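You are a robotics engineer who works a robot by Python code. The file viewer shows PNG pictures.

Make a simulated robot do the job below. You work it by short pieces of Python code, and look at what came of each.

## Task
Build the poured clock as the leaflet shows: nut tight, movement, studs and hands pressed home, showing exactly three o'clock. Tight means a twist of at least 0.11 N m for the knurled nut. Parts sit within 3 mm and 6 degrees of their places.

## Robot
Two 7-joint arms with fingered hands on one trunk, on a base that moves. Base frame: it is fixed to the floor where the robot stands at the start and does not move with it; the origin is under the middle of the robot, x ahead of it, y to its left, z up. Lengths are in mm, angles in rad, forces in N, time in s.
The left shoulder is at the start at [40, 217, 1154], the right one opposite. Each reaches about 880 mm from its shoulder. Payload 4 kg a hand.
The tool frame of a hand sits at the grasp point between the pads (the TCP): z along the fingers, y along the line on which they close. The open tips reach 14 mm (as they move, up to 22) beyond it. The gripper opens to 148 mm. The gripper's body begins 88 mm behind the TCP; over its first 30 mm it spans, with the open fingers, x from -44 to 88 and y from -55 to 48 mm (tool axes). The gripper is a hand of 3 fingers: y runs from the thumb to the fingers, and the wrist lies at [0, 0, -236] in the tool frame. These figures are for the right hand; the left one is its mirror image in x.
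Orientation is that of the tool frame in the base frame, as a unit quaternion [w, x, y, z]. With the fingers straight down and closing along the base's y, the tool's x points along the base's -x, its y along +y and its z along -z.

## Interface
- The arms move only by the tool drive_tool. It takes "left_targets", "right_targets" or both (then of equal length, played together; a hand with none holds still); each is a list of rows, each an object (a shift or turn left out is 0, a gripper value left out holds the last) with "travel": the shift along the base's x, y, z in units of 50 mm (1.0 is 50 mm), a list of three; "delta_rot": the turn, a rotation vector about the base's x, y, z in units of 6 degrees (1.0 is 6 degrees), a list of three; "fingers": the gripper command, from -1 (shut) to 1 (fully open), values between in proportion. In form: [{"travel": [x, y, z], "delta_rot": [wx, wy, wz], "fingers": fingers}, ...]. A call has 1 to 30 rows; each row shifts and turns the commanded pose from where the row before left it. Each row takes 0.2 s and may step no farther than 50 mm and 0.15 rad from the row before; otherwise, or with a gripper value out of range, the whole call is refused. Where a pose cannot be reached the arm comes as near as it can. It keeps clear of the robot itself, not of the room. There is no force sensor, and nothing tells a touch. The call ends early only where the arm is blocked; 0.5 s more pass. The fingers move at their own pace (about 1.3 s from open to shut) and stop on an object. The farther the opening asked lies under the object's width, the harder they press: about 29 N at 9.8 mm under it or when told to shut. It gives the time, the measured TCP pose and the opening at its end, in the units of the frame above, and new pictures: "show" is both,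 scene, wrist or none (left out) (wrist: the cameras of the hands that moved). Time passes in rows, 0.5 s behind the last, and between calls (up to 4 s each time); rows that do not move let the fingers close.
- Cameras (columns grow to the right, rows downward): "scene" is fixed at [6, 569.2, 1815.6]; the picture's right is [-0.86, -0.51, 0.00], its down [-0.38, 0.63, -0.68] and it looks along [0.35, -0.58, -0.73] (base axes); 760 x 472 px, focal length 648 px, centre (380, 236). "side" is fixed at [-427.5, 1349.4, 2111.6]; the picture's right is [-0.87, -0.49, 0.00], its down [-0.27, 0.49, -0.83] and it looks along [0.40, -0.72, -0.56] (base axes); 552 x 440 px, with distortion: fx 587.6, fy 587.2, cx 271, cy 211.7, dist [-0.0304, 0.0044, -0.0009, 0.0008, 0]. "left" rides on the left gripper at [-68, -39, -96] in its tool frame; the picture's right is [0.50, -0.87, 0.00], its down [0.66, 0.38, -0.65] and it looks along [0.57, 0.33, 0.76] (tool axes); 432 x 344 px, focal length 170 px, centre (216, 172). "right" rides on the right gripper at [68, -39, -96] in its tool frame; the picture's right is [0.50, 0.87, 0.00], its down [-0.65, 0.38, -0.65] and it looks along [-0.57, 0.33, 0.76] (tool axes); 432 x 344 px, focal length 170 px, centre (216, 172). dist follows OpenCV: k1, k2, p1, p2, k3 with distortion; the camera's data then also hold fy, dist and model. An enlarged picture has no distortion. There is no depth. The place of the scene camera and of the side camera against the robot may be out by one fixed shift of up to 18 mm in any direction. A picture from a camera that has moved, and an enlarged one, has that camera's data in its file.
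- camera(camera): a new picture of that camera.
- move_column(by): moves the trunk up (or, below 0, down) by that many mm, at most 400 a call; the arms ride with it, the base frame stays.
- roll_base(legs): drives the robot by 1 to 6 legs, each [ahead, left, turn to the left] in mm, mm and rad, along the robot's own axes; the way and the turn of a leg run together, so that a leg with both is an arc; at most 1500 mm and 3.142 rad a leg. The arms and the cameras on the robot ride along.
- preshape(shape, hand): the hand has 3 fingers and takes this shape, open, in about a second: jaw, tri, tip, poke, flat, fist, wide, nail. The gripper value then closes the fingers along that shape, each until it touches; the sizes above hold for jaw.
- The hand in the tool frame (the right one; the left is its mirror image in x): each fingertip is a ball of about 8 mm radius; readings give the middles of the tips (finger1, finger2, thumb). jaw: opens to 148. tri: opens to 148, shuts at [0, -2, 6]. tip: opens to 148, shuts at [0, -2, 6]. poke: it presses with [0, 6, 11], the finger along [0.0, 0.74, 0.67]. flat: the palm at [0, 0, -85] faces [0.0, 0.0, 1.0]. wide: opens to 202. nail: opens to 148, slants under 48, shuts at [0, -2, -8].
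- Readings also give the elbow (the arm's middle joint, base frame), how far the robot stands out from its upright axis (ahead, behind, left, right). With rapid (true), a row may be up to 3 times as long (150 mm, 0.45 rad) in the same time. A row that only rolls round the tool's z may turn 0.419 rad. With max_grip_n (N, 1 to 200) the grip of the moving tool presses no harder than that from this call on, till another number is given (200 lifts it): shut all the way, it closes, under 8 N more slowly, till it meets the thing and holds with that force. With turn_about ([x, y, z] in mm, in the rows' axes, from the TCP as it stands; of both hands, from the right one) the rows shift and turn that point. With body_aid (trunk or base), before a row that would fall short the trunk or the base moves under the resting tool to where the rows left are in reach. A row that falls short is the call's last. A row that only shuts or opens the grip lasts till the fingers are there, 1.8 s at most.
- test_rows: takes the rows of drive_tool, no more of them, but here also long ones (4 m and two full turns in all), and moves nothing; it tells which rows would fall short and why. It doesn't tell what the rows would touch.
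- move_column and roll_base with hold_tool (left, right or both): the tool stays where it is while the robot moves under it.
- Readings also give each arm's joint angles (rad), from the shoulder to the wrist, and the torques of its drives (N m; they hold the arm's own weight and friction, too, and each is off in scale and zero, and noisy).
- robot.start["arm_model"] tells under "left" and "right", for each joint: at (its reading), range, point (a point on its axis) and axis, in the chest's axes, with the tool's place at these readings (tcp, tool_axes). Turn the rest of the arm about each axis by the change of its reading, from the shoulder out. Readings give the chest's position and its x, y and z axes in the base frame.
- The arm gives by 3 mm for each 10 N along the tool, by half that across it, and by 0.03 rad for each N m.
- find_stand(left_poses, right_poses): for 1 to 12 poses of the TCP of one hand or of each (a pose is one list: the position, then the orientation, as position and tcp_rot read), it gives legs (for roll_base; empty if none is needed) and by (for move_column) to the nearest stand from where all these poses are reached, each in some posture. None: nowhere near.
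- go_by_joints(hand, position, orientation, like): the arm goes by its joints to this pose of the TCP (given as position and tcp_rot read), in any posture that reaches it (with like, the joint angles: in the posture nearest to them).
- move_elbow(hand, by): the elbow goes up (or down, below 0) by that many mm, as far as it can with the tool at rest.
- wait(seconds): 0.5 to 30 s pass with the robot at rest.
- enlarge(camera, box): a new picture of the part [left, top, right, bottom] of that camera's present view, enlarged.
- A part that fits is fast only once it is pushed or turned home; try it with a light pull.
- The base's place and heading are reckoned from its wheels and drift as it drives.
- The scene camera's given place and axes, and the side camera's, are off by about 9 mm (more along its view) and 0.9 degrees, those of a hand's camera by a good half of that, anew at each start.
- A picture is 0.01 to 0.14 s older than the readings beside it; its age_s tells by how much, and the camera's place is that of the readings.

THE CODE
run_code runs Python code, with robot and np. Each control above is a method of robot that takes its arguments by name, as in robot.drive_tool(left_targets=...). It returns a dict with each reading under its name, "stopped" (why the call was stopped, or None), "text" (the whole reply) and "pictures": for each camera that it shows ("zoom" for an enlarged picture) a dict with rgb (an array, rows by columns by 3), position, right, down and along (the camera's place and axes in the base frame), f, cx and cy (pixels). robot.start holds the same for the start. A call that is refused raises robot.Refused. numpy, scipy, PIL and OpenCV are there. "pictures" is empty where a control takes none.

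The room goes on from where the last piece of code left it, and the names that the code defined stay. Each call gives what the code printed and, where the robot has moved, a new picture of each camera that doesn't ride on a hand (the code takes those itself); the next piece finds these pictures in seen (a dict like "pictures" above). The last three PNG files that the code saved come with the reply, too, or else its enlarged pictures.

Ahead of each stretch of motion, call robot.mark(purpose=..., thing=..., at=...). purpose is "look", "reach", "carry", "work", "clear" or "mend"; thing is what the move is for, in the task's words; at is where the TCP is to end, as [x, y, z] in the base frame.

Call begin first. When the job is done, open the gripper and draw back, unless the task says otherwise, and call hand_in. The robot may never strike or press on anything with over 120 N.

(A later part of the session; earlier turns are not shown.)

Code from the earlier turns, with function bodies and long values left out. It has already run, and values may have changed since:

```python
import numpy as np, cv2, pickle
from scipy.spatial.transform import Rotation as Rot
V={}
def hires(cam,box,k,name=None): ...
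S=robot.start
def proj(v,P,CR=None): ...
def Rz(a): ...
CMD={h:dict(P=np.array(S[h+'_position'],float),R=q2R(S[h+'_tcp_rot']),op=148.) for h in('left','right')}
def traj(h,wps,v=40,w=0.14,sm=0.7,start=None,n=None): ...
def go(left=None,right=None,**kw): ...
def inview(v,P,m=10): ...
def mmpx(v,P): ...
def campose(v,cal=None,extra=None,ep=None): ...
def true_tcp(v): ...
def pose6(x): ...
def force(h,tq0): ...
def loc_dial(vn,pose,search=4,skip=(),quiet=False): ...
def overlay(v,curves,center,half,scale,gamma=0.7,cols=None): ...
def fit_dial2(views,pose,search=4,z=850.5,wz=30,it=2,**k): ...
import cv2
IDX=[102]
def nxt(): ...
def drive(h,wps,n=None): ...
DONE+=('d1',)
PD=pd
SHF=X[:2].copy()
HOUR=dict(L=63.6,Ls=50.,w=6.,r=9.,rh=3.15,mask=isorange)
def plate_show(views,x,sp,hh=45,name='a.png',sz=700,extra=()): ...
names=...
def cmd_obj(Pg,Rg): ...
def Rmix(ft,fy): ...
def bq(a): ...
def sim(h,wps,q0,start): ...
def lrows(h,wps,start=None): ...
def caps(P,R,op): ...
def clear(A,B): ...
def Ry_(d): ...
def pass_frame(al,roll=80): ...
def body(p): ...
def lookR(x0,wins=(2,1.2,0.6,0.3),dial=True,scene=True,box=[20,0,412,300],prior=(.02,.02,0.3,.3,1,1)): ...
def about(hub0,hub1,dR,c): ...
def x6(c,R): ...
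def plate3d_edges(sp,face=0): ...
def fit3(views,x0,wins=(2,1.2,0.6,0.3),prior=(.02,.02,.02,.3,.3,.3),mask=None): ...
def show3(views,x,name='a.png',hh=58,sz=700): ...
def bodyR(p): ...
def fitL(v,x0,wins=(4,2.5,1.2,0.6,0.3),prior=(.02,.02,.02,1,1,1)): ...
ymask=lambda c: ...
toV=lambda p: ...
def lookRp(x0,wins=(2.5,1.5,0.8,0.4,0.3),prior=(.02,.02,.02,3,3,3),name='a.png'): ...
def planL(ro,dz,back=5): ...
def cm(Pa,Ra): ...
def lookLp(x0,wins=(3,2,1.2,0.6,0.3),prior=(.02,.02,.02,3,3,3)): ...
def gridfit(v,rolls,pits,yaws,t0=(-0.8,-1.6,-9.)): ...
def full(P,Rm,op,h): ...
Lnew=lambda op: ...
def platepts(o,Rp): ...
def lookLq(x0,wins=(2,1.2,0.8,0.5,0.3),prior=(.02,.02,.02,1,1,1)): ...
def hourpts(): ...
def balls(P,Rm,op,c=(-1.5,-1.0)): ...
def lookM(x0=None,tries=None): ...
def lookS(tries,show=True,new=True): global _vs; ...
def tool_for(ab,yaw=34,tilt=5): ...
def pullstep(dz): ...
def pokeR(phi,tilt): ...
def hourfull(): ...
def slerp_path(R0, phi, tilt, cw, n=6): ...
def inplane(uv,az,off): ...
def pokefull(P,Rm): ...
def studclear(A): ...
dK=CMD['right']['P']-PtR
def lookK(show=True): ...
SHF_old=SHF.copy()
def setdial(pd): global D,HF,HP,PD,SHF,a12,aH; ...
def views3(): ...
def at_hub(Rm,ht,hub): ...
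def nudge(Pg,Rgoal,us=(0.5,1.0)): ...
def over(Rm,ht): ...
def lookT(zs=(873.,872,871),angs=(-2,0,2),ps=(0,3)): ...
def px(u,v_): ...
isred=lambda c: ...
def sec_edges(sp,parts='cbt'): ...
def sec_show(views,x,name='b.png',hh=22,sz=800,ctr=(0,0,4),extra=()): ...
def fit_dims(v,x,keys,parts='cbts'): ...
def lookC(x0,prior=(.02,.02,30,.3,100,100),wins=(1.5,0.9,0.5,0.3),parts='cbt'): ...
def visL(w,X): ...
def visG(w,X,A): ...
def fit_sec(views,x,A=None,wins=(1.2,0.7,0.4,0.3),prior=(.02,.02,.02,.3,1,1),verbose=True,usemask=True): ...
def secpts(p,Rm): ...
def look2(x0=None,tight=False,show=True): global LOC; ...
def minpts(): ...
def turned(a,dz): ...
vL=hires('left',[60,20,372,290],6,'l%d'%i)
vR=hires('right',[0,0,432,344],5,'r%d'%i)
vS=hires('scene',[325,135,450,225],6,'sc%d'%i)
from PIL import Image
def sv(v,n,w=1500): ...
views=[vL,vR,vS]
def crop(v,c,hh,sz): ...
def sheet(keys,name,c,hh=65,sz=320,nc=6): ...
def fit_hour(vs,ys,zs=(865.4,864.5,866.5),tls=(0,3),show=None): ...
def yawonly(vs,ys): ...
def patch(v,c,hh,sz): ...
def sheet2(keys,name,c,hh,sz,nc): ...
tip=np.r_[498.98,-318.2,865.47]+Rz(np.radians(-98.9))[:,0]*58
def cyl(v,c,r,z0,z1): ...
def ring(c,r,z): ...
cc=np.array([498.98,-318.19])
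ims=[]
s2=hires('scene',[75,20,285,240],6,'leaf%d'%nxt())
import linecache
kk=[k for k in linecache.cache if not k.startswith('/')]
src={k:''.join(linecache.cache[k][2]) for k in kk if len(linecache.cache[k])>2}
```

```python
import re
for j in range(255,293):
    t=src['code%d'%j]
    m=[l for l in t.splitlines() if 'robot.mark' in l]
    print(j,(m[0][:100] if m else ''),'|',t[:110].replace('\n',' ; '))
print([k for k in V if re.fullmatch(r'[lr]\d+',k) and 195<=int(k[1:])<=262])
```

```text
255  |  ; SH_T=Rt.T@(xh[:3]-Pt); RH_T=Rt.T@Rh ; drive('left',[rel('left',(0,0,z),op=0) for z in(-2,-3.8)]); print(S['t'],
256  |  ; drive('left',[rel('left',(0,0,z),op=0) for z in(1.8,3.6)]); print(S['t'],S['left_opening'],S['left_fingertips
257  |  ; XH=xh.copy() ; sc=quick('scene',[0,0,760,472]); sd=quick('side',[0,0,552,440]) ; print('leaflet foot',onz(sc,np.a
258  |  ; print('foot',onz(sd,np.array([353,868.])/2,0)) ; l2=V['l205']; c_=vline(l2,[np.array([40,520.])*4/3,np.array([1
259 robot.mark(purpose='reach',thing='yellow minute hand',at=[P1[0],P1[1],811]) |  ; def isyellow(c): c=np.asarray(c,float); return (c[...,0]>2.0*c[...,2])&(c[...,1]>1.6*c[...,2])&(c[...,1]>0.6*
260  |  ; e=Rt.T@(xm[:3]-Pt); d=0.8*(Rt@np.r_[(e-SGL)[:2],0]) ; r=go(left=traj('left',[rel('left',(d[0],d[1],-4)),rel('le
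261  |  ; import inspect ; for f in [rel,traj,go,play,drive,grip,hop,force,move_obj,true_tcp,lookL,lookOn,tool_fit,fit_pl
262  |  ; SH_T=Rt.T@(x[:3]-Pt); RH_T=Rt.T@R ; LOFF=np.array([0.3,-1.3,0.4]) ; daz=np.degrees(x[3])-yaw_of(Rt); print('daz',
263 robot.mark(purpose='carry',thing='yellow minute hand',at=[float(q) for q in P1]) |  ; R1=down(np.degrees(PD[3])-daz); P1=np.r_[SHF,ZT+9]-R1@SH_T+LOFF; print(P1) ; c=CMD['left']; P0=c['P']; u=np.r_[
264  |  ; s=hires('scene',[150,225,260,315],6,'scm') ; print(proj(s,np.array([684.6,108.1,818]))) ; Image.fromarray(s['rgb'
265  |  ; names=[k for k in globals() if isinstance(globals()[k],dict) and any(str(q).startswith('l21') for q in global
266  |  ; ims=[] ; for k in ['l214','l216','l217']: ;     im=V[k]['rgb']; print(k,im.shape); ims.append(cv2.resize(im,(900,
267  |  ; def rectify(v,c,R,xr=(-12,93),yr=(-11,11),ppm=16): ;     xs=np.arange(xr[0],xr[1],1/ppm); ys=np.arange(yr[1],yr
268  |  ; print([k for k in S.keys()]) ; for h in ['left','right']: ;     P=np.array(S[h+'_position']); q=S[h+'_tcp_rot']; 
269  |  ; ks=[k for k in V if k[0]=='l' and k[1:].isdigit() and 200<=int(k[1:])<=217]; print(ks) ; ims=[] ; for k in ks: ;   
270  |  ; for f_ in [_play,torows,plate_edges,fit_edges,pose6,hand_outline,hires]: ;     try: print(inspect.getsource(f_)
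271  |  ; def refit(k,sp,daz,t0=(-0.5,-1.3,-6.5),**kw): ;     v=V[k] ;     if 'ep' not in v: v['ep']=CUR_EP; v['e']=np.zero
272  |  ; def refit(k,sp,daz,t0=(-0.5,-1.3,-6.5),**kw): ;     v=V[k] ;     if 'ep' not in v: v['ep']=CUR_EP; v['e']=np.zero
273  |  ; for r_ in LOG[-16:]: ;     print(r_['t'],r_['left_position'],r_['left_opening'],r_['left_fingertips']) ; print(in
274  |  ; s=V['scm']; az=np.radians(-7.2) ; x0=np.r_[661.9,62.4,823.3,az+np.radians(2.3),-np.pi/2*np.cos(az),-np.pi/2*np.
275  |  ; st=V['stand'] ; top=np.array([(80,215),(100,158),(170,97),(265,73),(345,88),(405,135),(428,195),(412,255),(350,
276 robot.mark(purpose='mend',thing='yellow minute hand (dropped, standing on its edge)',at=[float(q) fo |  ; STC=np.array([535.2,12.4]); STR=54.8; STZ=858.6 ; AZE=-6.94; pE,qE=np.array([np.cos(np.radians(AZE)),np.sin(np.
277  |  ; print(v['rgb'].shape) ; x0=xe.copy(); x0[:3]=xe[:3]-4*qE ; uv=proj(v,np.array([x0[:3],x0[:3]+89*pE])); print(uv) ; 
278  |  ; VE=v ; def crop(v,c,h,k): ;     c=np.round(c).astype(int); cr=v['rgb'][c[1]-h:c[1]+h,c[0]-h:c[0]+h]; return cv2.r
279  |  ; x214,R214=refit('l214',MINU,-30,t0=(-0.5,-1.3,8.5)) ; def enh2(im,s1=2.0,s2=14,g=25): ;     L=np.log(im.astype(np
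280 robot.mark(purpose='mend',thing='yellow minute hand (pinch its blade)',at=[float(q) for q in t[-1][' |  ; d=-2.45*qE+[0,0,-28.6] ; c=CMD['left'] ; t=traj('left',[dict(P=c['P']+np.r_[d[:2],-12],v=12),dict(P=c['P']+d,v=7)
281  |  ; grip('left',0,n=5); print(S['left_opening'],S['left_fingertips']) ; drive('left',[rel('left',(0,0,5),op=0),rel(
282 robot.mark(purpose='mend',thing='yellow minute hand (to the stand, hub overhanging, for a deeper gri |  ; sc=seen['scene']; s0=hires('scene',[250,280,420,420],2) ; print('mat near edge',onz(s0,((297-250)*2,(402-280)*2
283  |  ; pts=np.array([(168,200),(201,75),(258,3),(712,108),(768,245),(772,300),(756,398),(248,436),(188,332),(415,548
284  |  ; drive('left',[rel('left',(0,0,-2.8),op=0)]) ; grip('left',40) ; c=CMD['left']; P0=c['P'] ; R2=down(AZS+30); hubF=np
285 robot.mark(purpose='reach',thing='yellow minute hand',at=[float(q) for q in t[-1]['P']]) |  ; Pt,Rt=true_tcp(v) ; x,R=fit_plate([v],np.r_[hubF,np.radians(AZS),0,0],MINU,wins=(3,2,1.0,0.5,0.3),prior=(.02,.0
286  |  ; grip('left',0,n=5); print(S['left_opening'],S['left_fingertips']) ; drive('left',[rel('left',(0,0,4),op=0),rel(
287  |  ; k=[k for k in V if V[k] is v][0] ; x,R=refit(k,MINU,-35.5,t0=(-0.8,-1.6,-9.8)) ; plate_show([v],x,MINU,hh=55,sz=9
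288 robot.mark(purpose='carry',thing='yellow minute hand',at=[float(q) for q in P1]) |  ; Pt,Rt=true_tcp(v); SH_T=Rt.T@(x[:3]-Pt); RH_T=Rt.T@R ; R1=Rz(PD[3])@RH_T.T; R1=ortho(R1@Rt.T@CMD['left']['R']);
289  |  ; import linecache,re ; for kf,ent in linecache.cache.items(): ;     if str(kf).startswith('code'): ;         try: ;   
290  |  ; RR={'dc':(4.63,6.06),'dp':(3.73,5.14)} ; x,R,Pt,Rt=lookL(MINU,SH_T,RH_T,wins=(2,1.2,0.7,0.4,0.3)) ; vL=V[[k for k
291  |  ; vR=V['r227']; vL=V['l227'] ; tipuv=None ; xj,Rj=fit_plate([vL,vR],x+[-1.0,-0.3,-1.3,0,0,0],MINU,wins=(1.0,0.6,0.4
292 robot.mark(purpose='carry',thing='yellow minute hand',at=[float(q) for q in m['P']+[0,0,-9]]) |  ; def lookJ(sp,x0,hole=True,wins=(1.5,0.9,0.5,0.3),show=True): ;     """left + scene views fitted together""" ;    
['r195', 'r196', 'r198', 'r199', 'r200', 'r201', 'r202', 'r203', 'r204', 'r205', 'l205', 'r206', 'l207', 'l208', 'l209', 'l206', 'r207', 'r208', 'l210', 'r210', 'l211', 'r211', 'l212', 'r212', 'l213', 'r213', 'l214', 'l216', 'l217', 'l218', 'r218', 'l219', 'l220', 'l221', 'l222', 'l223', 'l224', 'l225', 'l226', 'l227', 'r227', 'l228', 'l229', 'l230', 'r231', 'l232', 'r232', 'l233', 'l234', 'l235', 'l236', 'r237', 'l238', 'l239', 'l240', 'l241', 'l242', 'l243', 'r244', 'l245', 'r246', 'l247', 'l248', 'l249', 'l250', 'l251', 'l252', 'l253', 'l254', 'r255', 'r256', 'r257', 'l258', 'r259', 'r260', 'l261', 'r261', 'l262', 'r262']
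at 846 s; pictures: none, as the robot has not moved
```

```python
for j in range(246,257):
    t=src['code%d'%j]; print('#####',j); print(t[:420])
cand=[]
for k,w in V.items():
    if re.fullmatch(r'[lr]\d+',k) and 150<=int(k[1:])<=232:
        try:
            Q=np.r_[SHF_old,868]
            if inview(w,Q,40): cand.append((k,round(mmpx(w,Q),3)))
        except Exception as e: pass
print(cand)
sheet([k for k,m in cand if m<0.25][-18:],'a.png',np.r_[SHF_old,868],hh=16,sz=320,nc=6)
```

```text
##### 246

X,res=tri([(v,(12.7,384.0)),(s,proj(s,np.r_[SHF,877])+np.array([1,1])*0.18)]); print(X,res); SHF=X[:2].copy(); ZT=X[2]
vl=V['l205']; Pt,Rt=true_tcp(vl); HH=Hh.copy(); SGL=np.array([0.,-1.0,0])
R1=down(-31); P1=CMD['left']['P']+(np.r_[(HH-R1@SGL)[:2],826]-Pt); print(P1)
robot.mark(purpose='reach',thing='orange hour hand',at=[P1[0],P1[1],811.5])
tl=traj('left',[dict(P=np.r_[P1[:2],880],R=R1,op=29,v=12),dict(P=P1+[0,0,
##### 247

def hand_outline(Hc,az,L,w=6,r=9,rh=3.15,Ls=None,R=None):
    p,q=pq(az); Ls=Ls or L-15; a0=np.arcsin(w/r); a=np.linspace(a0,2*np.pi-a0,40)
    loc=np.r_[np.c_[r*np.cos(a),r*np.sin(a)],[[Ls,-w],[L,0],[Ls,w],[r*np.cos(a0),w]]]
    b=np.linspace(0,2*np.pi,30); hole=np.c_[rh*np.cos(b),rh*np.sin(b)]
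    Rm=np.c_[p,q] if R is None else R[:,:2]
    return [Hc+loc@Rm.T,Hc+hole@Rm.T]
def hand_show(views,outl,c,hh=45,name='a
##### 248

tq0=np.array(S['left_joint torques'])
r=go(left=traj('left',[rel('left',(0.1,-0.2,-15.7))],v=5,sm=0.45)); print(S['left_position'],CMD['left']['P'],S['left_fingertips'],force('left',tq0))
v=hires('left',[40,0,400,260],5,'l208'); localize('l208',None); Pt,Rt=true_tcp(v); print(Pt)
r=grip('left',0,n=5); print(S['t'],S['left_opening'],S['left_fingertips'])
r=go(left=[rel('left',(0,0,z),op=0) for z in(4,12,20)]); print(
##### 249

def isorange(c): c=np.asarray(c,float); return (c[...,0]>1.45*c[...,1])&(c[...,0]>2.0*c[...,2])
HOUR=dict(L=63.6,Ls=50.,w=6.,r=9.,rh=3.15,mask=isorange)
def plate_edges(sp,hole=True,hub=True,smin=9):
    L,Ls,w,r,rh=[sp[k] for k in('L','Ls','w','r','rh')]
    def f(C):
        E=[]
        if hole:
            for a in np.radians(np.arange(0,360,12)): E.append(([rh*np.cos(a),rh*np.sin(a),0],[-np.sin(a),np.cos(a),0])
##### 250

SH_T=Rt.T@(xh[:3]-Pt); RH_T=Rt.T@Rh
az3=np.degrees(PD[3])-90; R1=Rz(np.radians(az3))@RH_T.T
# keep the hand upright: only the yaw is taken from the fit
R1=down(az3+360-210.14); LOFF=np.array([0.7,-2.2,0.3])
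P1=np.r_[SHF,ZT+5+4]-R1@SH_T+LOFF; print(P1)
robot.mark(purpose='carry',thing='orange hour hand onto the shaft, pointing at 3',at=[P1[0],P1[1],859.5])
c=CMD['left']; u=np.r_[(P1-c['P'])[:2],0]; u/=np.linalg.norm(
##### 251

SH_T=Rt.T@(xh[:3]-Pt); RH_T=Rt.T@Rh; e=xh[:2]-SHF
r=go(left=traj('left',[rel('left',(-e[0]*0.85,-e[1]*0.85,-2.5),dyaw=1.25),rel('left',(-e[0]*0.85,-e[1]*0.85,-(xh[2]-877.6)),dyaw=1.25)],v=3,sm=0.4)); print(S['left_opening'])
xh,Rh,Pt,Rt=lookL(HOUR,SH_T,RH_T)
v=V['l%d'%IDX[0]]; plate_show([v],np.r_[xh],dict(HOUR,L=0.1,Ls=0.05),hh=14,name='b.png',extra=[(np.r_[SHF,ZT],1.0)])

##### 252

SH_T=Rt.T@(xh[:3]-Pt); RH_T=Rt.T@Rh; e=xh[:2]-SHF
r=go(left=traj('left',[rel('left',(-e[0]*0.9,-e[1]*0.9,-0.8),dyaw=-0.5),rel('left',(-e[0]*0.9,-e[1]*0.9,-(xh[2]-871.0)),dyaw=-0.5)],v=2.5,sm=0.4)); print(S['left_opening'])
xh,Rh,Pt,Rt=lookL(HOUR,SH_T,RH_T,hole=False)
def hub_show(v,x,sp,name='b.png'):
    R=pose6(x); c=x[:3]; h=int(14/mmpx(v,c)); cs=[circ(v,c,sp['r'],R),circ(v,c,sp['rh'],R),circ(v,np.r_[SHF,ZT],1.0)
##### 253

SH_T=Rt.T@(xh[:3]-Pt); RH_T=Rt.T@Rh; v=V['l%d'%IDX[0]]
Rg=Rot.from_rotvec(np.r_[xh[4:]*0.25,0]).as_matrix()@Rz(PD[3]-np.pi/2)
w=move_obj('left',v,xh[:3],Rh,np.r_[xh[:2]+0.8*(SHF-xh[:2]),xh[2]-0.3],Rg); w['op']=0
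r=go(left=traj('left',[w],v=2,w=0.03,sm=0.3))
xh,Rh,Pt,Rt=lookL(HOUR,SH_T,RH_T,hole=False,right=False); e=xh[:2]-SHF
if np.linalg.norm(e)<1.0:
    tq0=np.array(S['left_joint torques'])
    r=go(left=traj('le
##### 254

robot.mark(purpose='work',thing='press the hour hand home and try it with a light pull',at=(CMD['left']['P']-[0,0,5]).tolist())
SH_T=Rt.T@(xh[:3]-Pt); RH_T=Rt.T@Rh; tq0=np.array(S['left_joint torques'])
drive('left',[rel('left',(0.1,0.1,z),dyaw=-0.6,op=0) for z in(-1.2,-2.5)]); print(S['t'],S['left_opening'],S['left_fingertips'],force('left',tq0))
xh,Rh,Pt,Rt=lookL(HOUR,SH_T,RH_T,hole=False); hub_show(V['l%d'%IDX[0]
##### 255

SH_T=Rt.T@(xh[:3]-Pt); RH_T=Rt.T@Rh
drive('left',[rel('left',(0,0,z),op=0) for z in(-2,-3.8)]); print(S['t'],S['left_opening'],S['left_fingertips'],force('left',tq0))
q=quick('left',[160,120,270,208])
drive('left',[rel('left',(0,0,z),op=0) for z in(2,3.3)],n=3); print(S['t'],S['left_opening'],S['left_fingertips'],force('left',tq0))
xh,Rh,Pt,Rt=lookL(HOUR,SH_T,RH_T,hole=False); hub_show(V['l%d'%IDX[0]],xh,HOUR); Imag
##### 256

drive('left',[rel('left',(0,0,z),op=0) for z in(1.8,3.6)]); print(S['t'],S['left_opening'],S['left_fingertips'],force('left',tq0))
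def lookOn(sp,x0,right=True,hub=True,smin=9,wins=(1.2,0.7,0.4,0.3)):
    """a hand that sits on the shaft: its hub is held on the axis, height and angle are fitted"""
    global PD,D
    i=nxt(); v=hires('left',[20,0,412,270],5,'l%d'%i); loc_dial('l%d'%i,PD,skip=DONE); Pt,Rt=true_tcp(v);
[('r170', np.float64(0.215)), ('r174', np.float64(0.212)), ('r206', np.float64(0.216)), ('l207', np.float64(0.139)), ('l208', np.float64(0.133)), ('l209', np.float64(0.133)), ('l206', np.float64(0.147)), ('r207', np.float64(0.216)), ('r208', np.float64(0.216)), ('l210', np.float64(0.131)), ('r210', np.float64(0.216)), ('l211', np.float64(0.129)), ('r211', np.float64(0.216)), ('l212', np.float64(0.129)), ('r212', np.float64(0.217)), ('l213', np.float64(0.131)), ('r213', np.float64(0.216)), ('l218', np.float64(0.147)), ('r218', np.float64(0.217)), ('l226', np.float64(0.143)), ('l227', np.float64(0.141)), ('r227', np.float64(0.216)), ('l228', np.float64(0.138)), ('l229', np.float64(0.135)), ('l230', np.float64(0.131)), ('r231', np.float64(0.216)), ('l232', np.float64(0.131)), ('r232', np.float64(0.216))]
at 846 s; pictures: a.png
```

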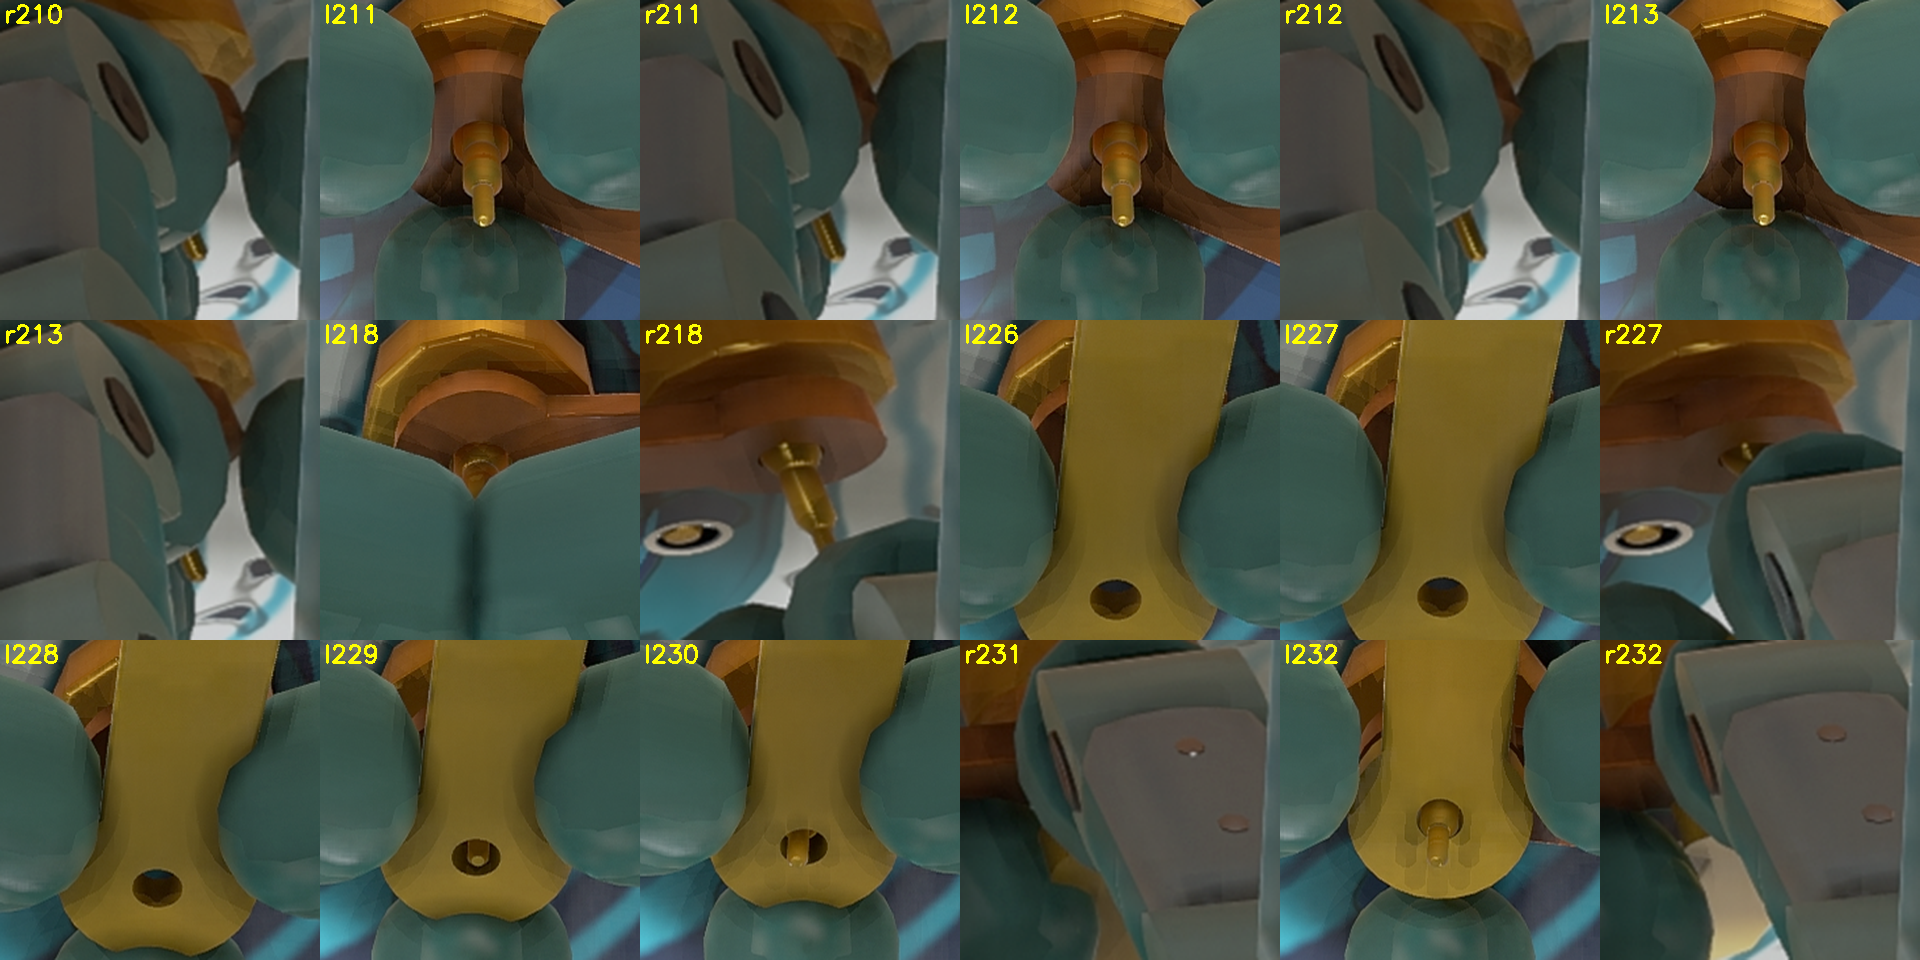

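```python
def prof(v_,cc,steps,hh=9,zc=872,sz=640):
    L=[]
    for r_,z0,z1 in steps: L+=cyl(v_,cc,r_,z0,z1)+[ring(cc,r_,z1)]
    c_=np.r_[cc,zc]; im=np.ascontiguousarray(patch(v_,c_,hh,sz)); uv0=proj(v_,c_); k=sz/(2*hh/mmpx(v_,c_))
    for o in L: cv2.polylines(im,[np.round(((proj(v_,o)-uv0)*k+sz/2-0.5)*8).astype(np.int32)],False,(0,255,255),1,cv2.LINE_AA,3)
    return im
st=[(2.85,865.4,866.4),(1.85,866.4,872.4),(1.0,872.4,877.3)]
cc=np.array([498.98,-318.19]); co=SHF_old+(cc-SHF)
Image.fromarray(np.vstack([np.hstack([prof(V['r351'],cc,st[1:]),prof(V['l351'],cc,st[1:]),prof(V['l336'],cc,st[1:])]),np.hstack([prof(V['r218'],co,st),prof(V['l212'],co,st),prof(V['r315'],co,st[1:])])])).save('a.png')
```

```text
at 846 s; pictures: a.png
```

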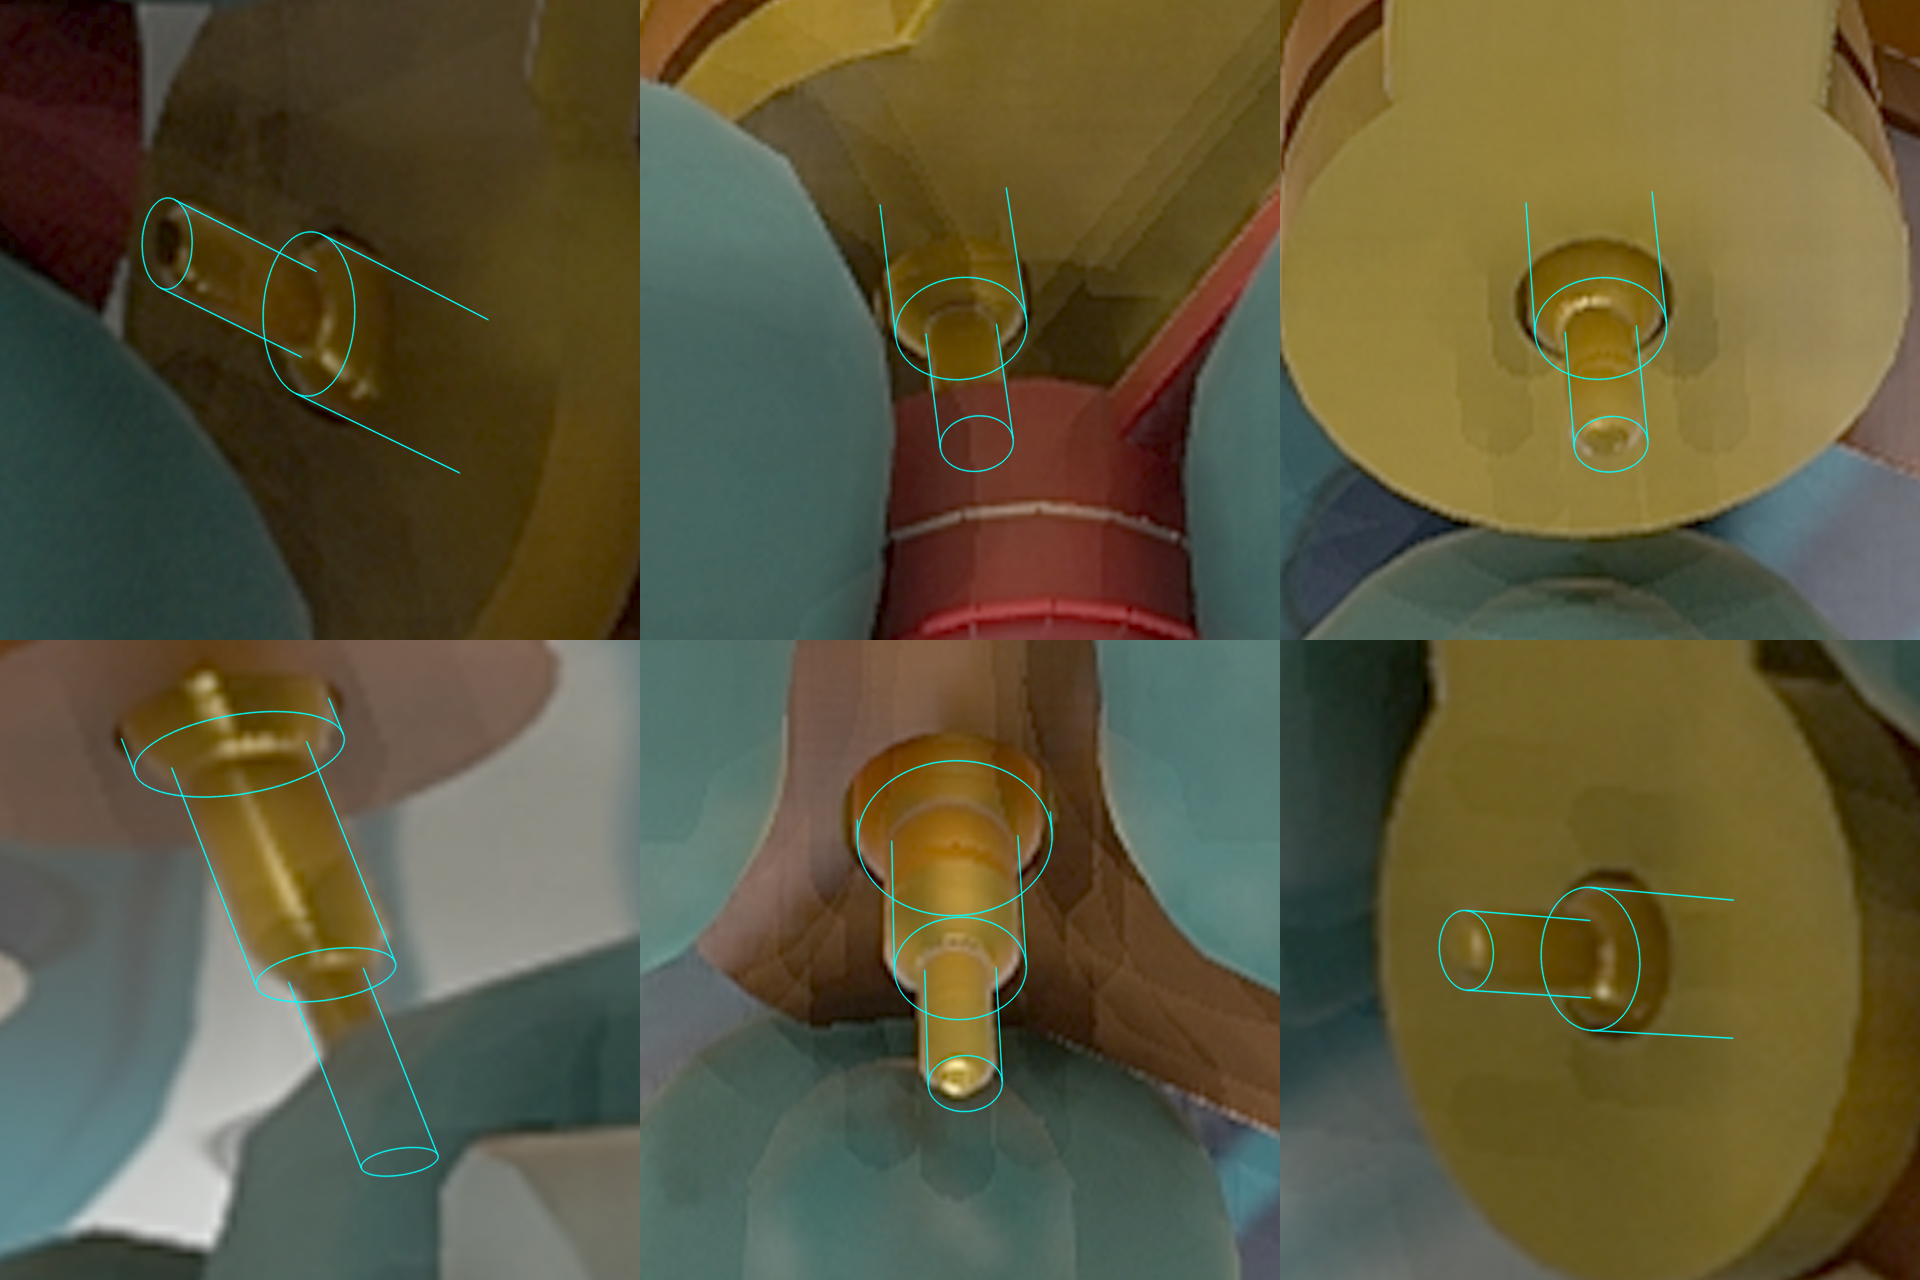

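```python
PtR,RtR=true_tcp(vR); print('right cmd-true',CMD['right']['P']-PtR,np.degrees(Rot.from_matrix(CMD['right']['R']@RtR.T).as_rotvec()),'dK',dK)
```

```text
right cmd-true [-0.12 -2.49 -1.45] [ 0.03 -0.05 -0.11] dK [-0.07 -3.48 -1.18]
at 846 s; pictures: none, as the robot has not moved
```

```python
HUB=np.array([498.98,-318.2]); aH=np.radians(-98.9); HP=hourpts(); HF=hourfull()
def beside(a,s_,lat,z_):
    p_=np.array([np.cos(a),np.sin(a)]); q_=np.array([-p_[1],p_[0]]); return np.r_[HUB+s_*p_+lat*q_,z_]
BT=np.array([0,1.5,4.]); dK2=np.array([-0.1,-3.3,-1.2]); RK2=CMD['right']['R'].copy()
K0=beside(aH,45,-16.5,863.4); PK0=K0-RK2@BT+dK2; print(K0,PK0)
hh_=np.array([np.cos(np.radians(275)),np.sin(np.radians(275)),0]); qq=np.r_[-np.sin(aH),np.cos(aH),0]
tR=traj('right',[dict(P=PK0+hh_*22-qq*4+[0,0,30],R=RK2,v=26),dict(P=PK0+hh_*2-qq*2+[0,0,12],v=14),dict(P=PK0,v=7)],sm=0.6)
for a_ in tR: a_['op']=148.
PtL,RtL=true_tcp(vL); LHp=full(PtL,RtL,142,'left')
for nm,fn in (('studs',studclear),('hour',lambda A:clear(A,HF)),('left',lambda A:clear(A,LHp))): print(nm,[round(fn(pokefull(p['P']-dK2,p['R'])),1) for p in tR])
robot.mark(purpose='mend',thing='hour hand',at=PK0.tolist())
go(right=tR)
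def lookH(ys,zs=(865.45,866.8),show=True):
    global vL,vR,vS
    i=nxt(); vL=hires('left',[150,60,350,230],6,'l%d'%i); vR=hires('right',[40,0,392,260],4,'r%d'%i); vS=hires('scene',[325,135,450,225],6,'sc%d'%i)
    loc_dial('l%d'%i,PD,skip=DONE); loc_dial('r%d'%i,PD,skip=DONE)
    pd,res,n=fit_dial2([vS],PD,z=850.47,skip=DONE); print('dial moved',pd[:2]-PD[:2],'%.2f deg'%np.degrees(pd[3]-PD[3]),n)
    xo=fit_hour([vL,vR,vS],ys,zs=zs,tls=(0,))
    PtR,RtR=true_tcp(vR); b=PtR+RtR@BT; loc=pose6(xo).T@(b-xo[:3]); print('right cmd-true',CMD['right']['P']-PtR,'ball in hand frame',loc,'tips',S['right_fingertips'])
    if show: plate_show([vL,vR,vS],xo,HOUR,hh=42,name='a.png',sz=650,extra=[(b,8.)])
    return xo,b,pd
xo,b,pd=lookH((-98.9,),zs=(865.45,)); tqR=np.array(S['right_joint torques'])
```

```text
[ 475.72 -360.11  863.4 ] [ 475.68 -364.67  866.28]
studs [np.float64(52.6), np.float64(39.6), np.float64(32.2), np.float64(31.5), np.float64(32.5), np.float64(24.8), np.float64(17.3), np.float64(12.6), np.float64(10.9)]
hour [np.float64(84.6), np.float64(65.3), np.float64(44.0), np.float64(27.4), np.float64(17.9), np.float64(9.6), np.float64(4.8), np.float64(2.7), np.float64(2.2)]
left [np.float64(143.7), np.float64(126.1), np.float64(105.2), np.float64(85.7), np.float64(74.0), np.float64(70.0), np.float64(70.4), np.float64(72.6), np.float64(73.6)]
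Traceback (most recent call last):
  File "code469", line 22, in <module>
    xo,b,pd=lookH((-98.9,),zs=(865.45,)); tqR=np.array(S['right_joint torques'])
            ~~~~~^^^^^^^^^^^^^^^^^^^^^^^
  File "code469", line 15, in lookH
    i=nxt(); vL=hires('left',[150,60,350,230],6,'l%d'%i); vR=hires('right',[40,0,392,260],4,'r%d'%i); vS=hires('scene',[325,135,450,225],6,'sc%d'%i)
                ~~~~~^^^^^^^^^^^^^^^^^^^^^^^^^^^^^^^^^^^
  File "code6", line 18, in hires
    W,H=SZ[cam]; f0,cx0,cy0=K0[cam]
                            ~~^^^^^
IndexError: only integers, slices (`:`), ellipsis (`...`), numpy.newaxis (`None`) and integer or boolean arrays are valid indices
at 849 s; pictures: scene, side
```

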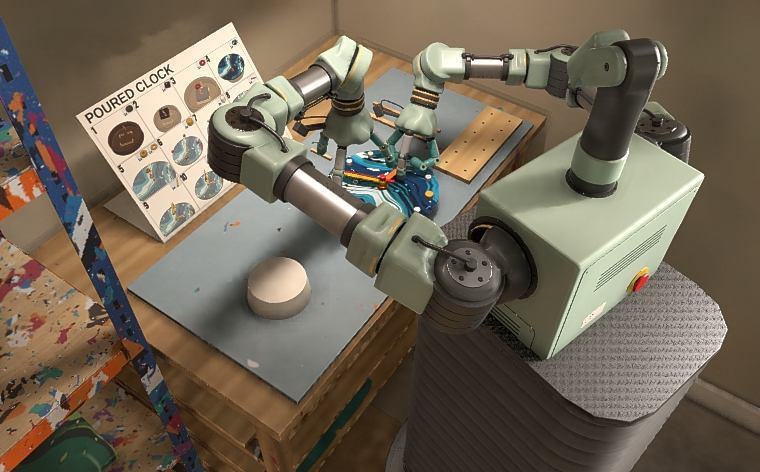

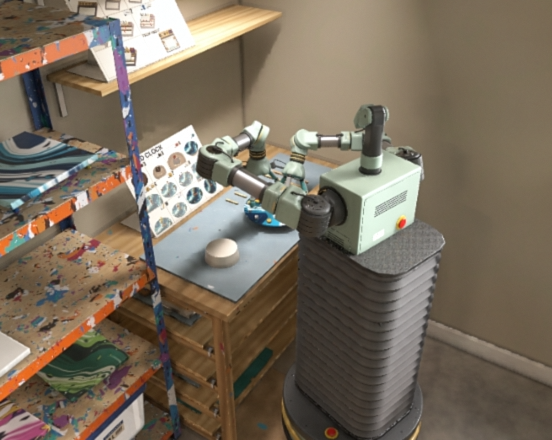

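```python
KB0=K0.copy()
ls_=[(k,l) for k,t in src.items() for l in t.splitlines() if re.search(r'(^|[; ])K0\s*(=|\[.*\]\s*=)',l)]
print(ls_)
for nm in ('HUB','BT','PK0','qq','beside','hh_','cyl','ring','patch','crop','sheet','prof','st','cc','sv','views','src','kk','tip','rows','co','L'):
    print(nm,[k for k,t in src.items() if int(k[4:])<436 and re.search(r'(^|[; ,\n])(def )?'+nm+r'\s*(=|\()',t)][:4])
```

```text
[('code6', "K0={'scene':(648.4,380,236),'side':(587.6,271,211.7),'left':(170.2,216,172),'right':(170.2,216,172)}")]
HUB []
BT []
PK0 []
qq ['code15']
beside []
hh_ ['code335']
cyl []
ring ['code26', 'code423']
patch ['code26']
crop ['code278']
sheet []
prof []
st ['code8', 'code26', 'code54', 'code77']
cc ['code201', 'code205', 'code335']
sv []
views ['code147']
src ['code38', 'code150', 'code211']
kk ['code199', 'code205', 'code426']
tip ['code42', 'code43', 'code45', 'code50']
rows ['code21', 'code113', 'code118', 'code314']
co ['code149', 'code150']
L ['code8', 'code28', 'code251', 'code267']
at 849 s; pictures: none, as the robot has not moved
```

```python
K0={'scene':(648.4,380,236),'side':(587.6,271,211.7),'left':(170.2,216,172),'right':(170.2,216,172)}
import types
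used={}
for nm,f in list(globals().items()):
    if isinstance(f,types.FunctionType) and f.__code__.co_filename.startswith('code') and int(f.__code__.co_filename[4:])<436:
        def names(co):
            s_=set(co.co_names)
            for c_ in co.co_consts:
                if isinstance(c_,types.CodeType): s_|=names(c_)
            return s_
        for g_ in ('ring','patch','crop','st','cc','views','src','tip','rows','co','L','qq','hh_','A0','rv','PE','RE','Rg','piv'):
            if g_ in names(f.__code__): used.setdefault(g_,[]).append(nm)
print(used)
xo,b,pd=lookH((-98.9,),zs=(865.45,)); tqR=np.array(S['right_joint torques'])
```

```text
{'crop': ['show', 'overlay'], 'patch': ['match'], 'L': ['addmat', 'obs_mat', 'BA', 'localize'], 'ring': ['obs_dial', 'dial_obs'], 'hh_': ['toV']}
Traceback (most recent call last):
  File "code471", line 14, in <module>
    xo,b,pd=lookH((-98.9,),zs=(865.45,)); tqR=np.array(S['right_joint torques'])
            ~~~~~^^^^^^^^^^^^^^^^^^^^^^^
  File "code469", line 16, in lookH
    loc_dial('l%d'%i,PD,skip=DONE); loc_dial('r%d'%i,PD,skip=DONE)
    ~~~~~~~~^^^^^^^^^^^^^^^^^^^^^^
  File "code91", line 7, in loc_dial
    o=dial_obs(v,pose,se,skip=skip)
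  File "code73", line 14, in dial_obs
    Q,r_=ring(w,P,*RR.get(n,(3.02,4.47)),search=search)
         ~~~~^^^^^^^^^^^^^^^^^^^^^^^^^^^^^^^^^^^^^^^^^^
TypeError: ring() got an unexpected keyword argument 'search'
at 849 s; pictures: 10925_zoom.png, 10926_zoom.png, 10927_zoom.png
```

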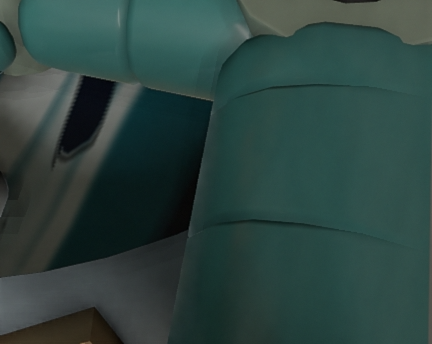

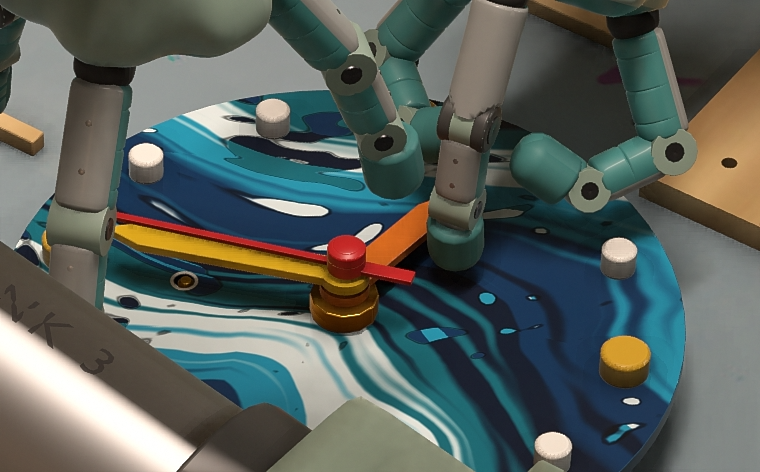

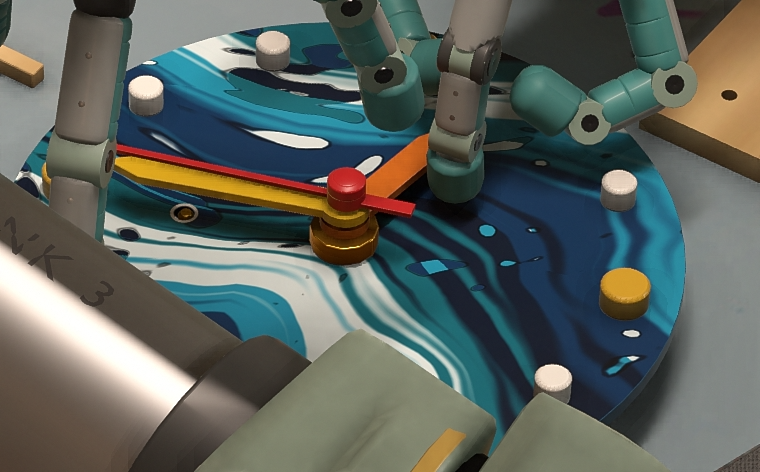

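```python
import ast
ring3=ring; vpatch=patch
def restore(nm):
    for j in range(435,-1,-1):
        t=src['code%d'%j]
        try: tree=ast.parse(t)
        except Exception: continue
        for nd in tree.body[::-1]:
            if isinstance(nd,ast.FunctionDef) and nd.name==nm:
                exec(compile(ast.Module([nd],[]),'code%d'%j,'exec'),globals()); print(nm,'from',j); return
restore('ring'); restore('patch')
def sheet2(keys,name,c,hh,sz,nc):
    ims=[]
    for k in keys:
        im=np.ascontiguousarray(vpatch(V[k],c,hh,sz)); cv2.putText(im,k,(4,22),cv2.FONT_HERSHEY_SIMPLEX,0.8,(255,255,0),2)
        for g in range(0,sz,sz//4): cv2.line(im,(0,g),(sz,g),(255,255,255),1); cv2.line(im,(g,0),(g,sz),(255,255,255),1)
        ims.append(im)
    while len(ims)%nc: ims.append(np.zeros_like(ims[0]))
    Image.fromarray(np.vstack([np.hstack(ims[i:i+nc]) for i in range(0,len(ims),nc)])).save(name)
xo,b,pd=lookH((-98.9,),zs=(865.45,)); tqR=np.array(S['right_joint torques']); i0=IDX[0]
```

```text
ring from 26
patch from 26
l361 n 33 med 0.05 max 1.63 e [-0.01 -0.71 -0.25 -0.88  0.53 -3.37]
r361 n 12 med 0.09 max 0.57 e [-0.25  2.29  0.17 -0.09  4.36  0.64]
dial moved [-0.01 -0.16] 0.09 deg [25]
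pos [ 498.96 -318.18  865.33] yaw -98.8 tilt deg [-0.17 -0.78] n [47, 47, 30] med 0.060 | angle 113.7 tip z 865.38
right cmd-true [ 0.5  -3.16 -1.29] ball in hand frame [ 45.23 -17.18  -1.63] tips [[15.8, 10.1, -32.2], [-15.7, 10.0, -31.6], [0.0, 0.0, 6.5]]
at 849 s; pictures: a.png
```

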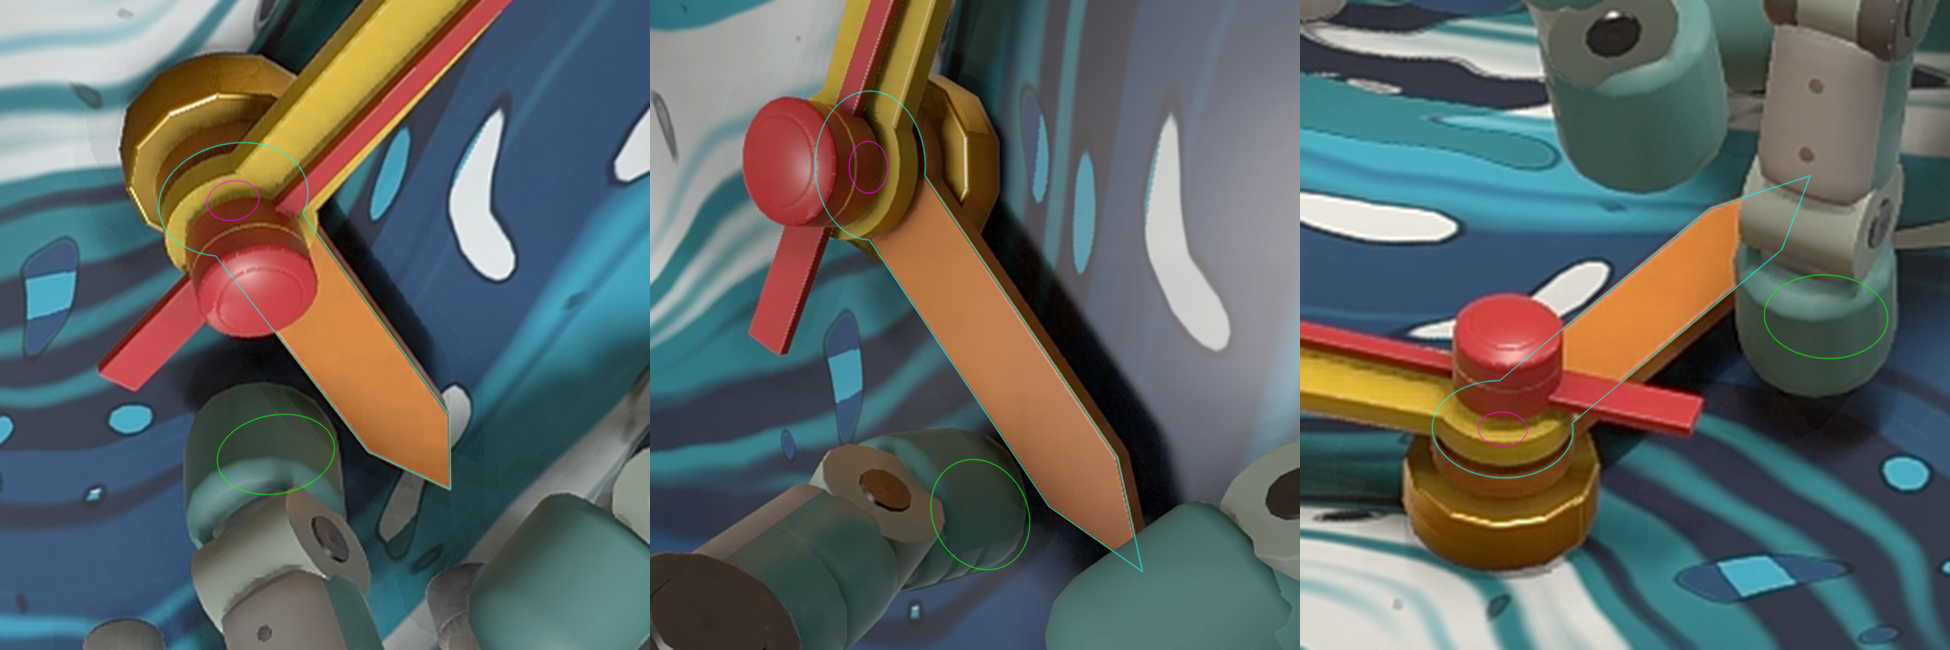

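```python
c=CMD['right']; qv=np.r_[-np.sin(aH),np.cos(aH),0]
robot.mark(purpose='mend',thing='hour hand',at=(c['P']+qv*6).tolist())
drive('right',[dict(P=c['P']+qv*d_,R=c['R'],op=148.) for d_ in (2,3.6,5,6)])
print(force('right',tqR))
xo,b,pd=lookH((-98.9,-97,-95.5,-94),zs=(865.45,866.8))
sheet2(['sc%d'%i0,'sc%d'%IDX[0],'l%d'%i0,'l%d'%IDX[0]],'b.png',np.r_[HUB+[0,-15],866],50,640,2)
```

```text
[-3.38  0.81 -0.93]
l362 n 32 med 0.05 max 1.63 e [-0.1  -0.61 -0.33 -1.21 -0.04 -3.63]
r362 n 13 med 0.05 max 0.22 e [-0.41  1.88  0.66 -1.32  2.68 -1.11]
dial moved [-0.   -0.18] 0.10 deg [26]
pos [ 498.94 -317.81  865.45] yaw -98.3 tilt deg [-0.08 -0.93] n [38, 40, 23] med 0.055 | angle 113.2 tip z 865.39
right cmd-true [ 1.24 -2.92 -1.17] ball in hand frame [ 45.84 -12.21  -1.84] tips [[15.8, 10.1, -32.2], [-15.7, 10.0, -31.6], [0.0, 0.0, 6.5]]
at 850 s; pictures: scene, side, a.png, b.png
```

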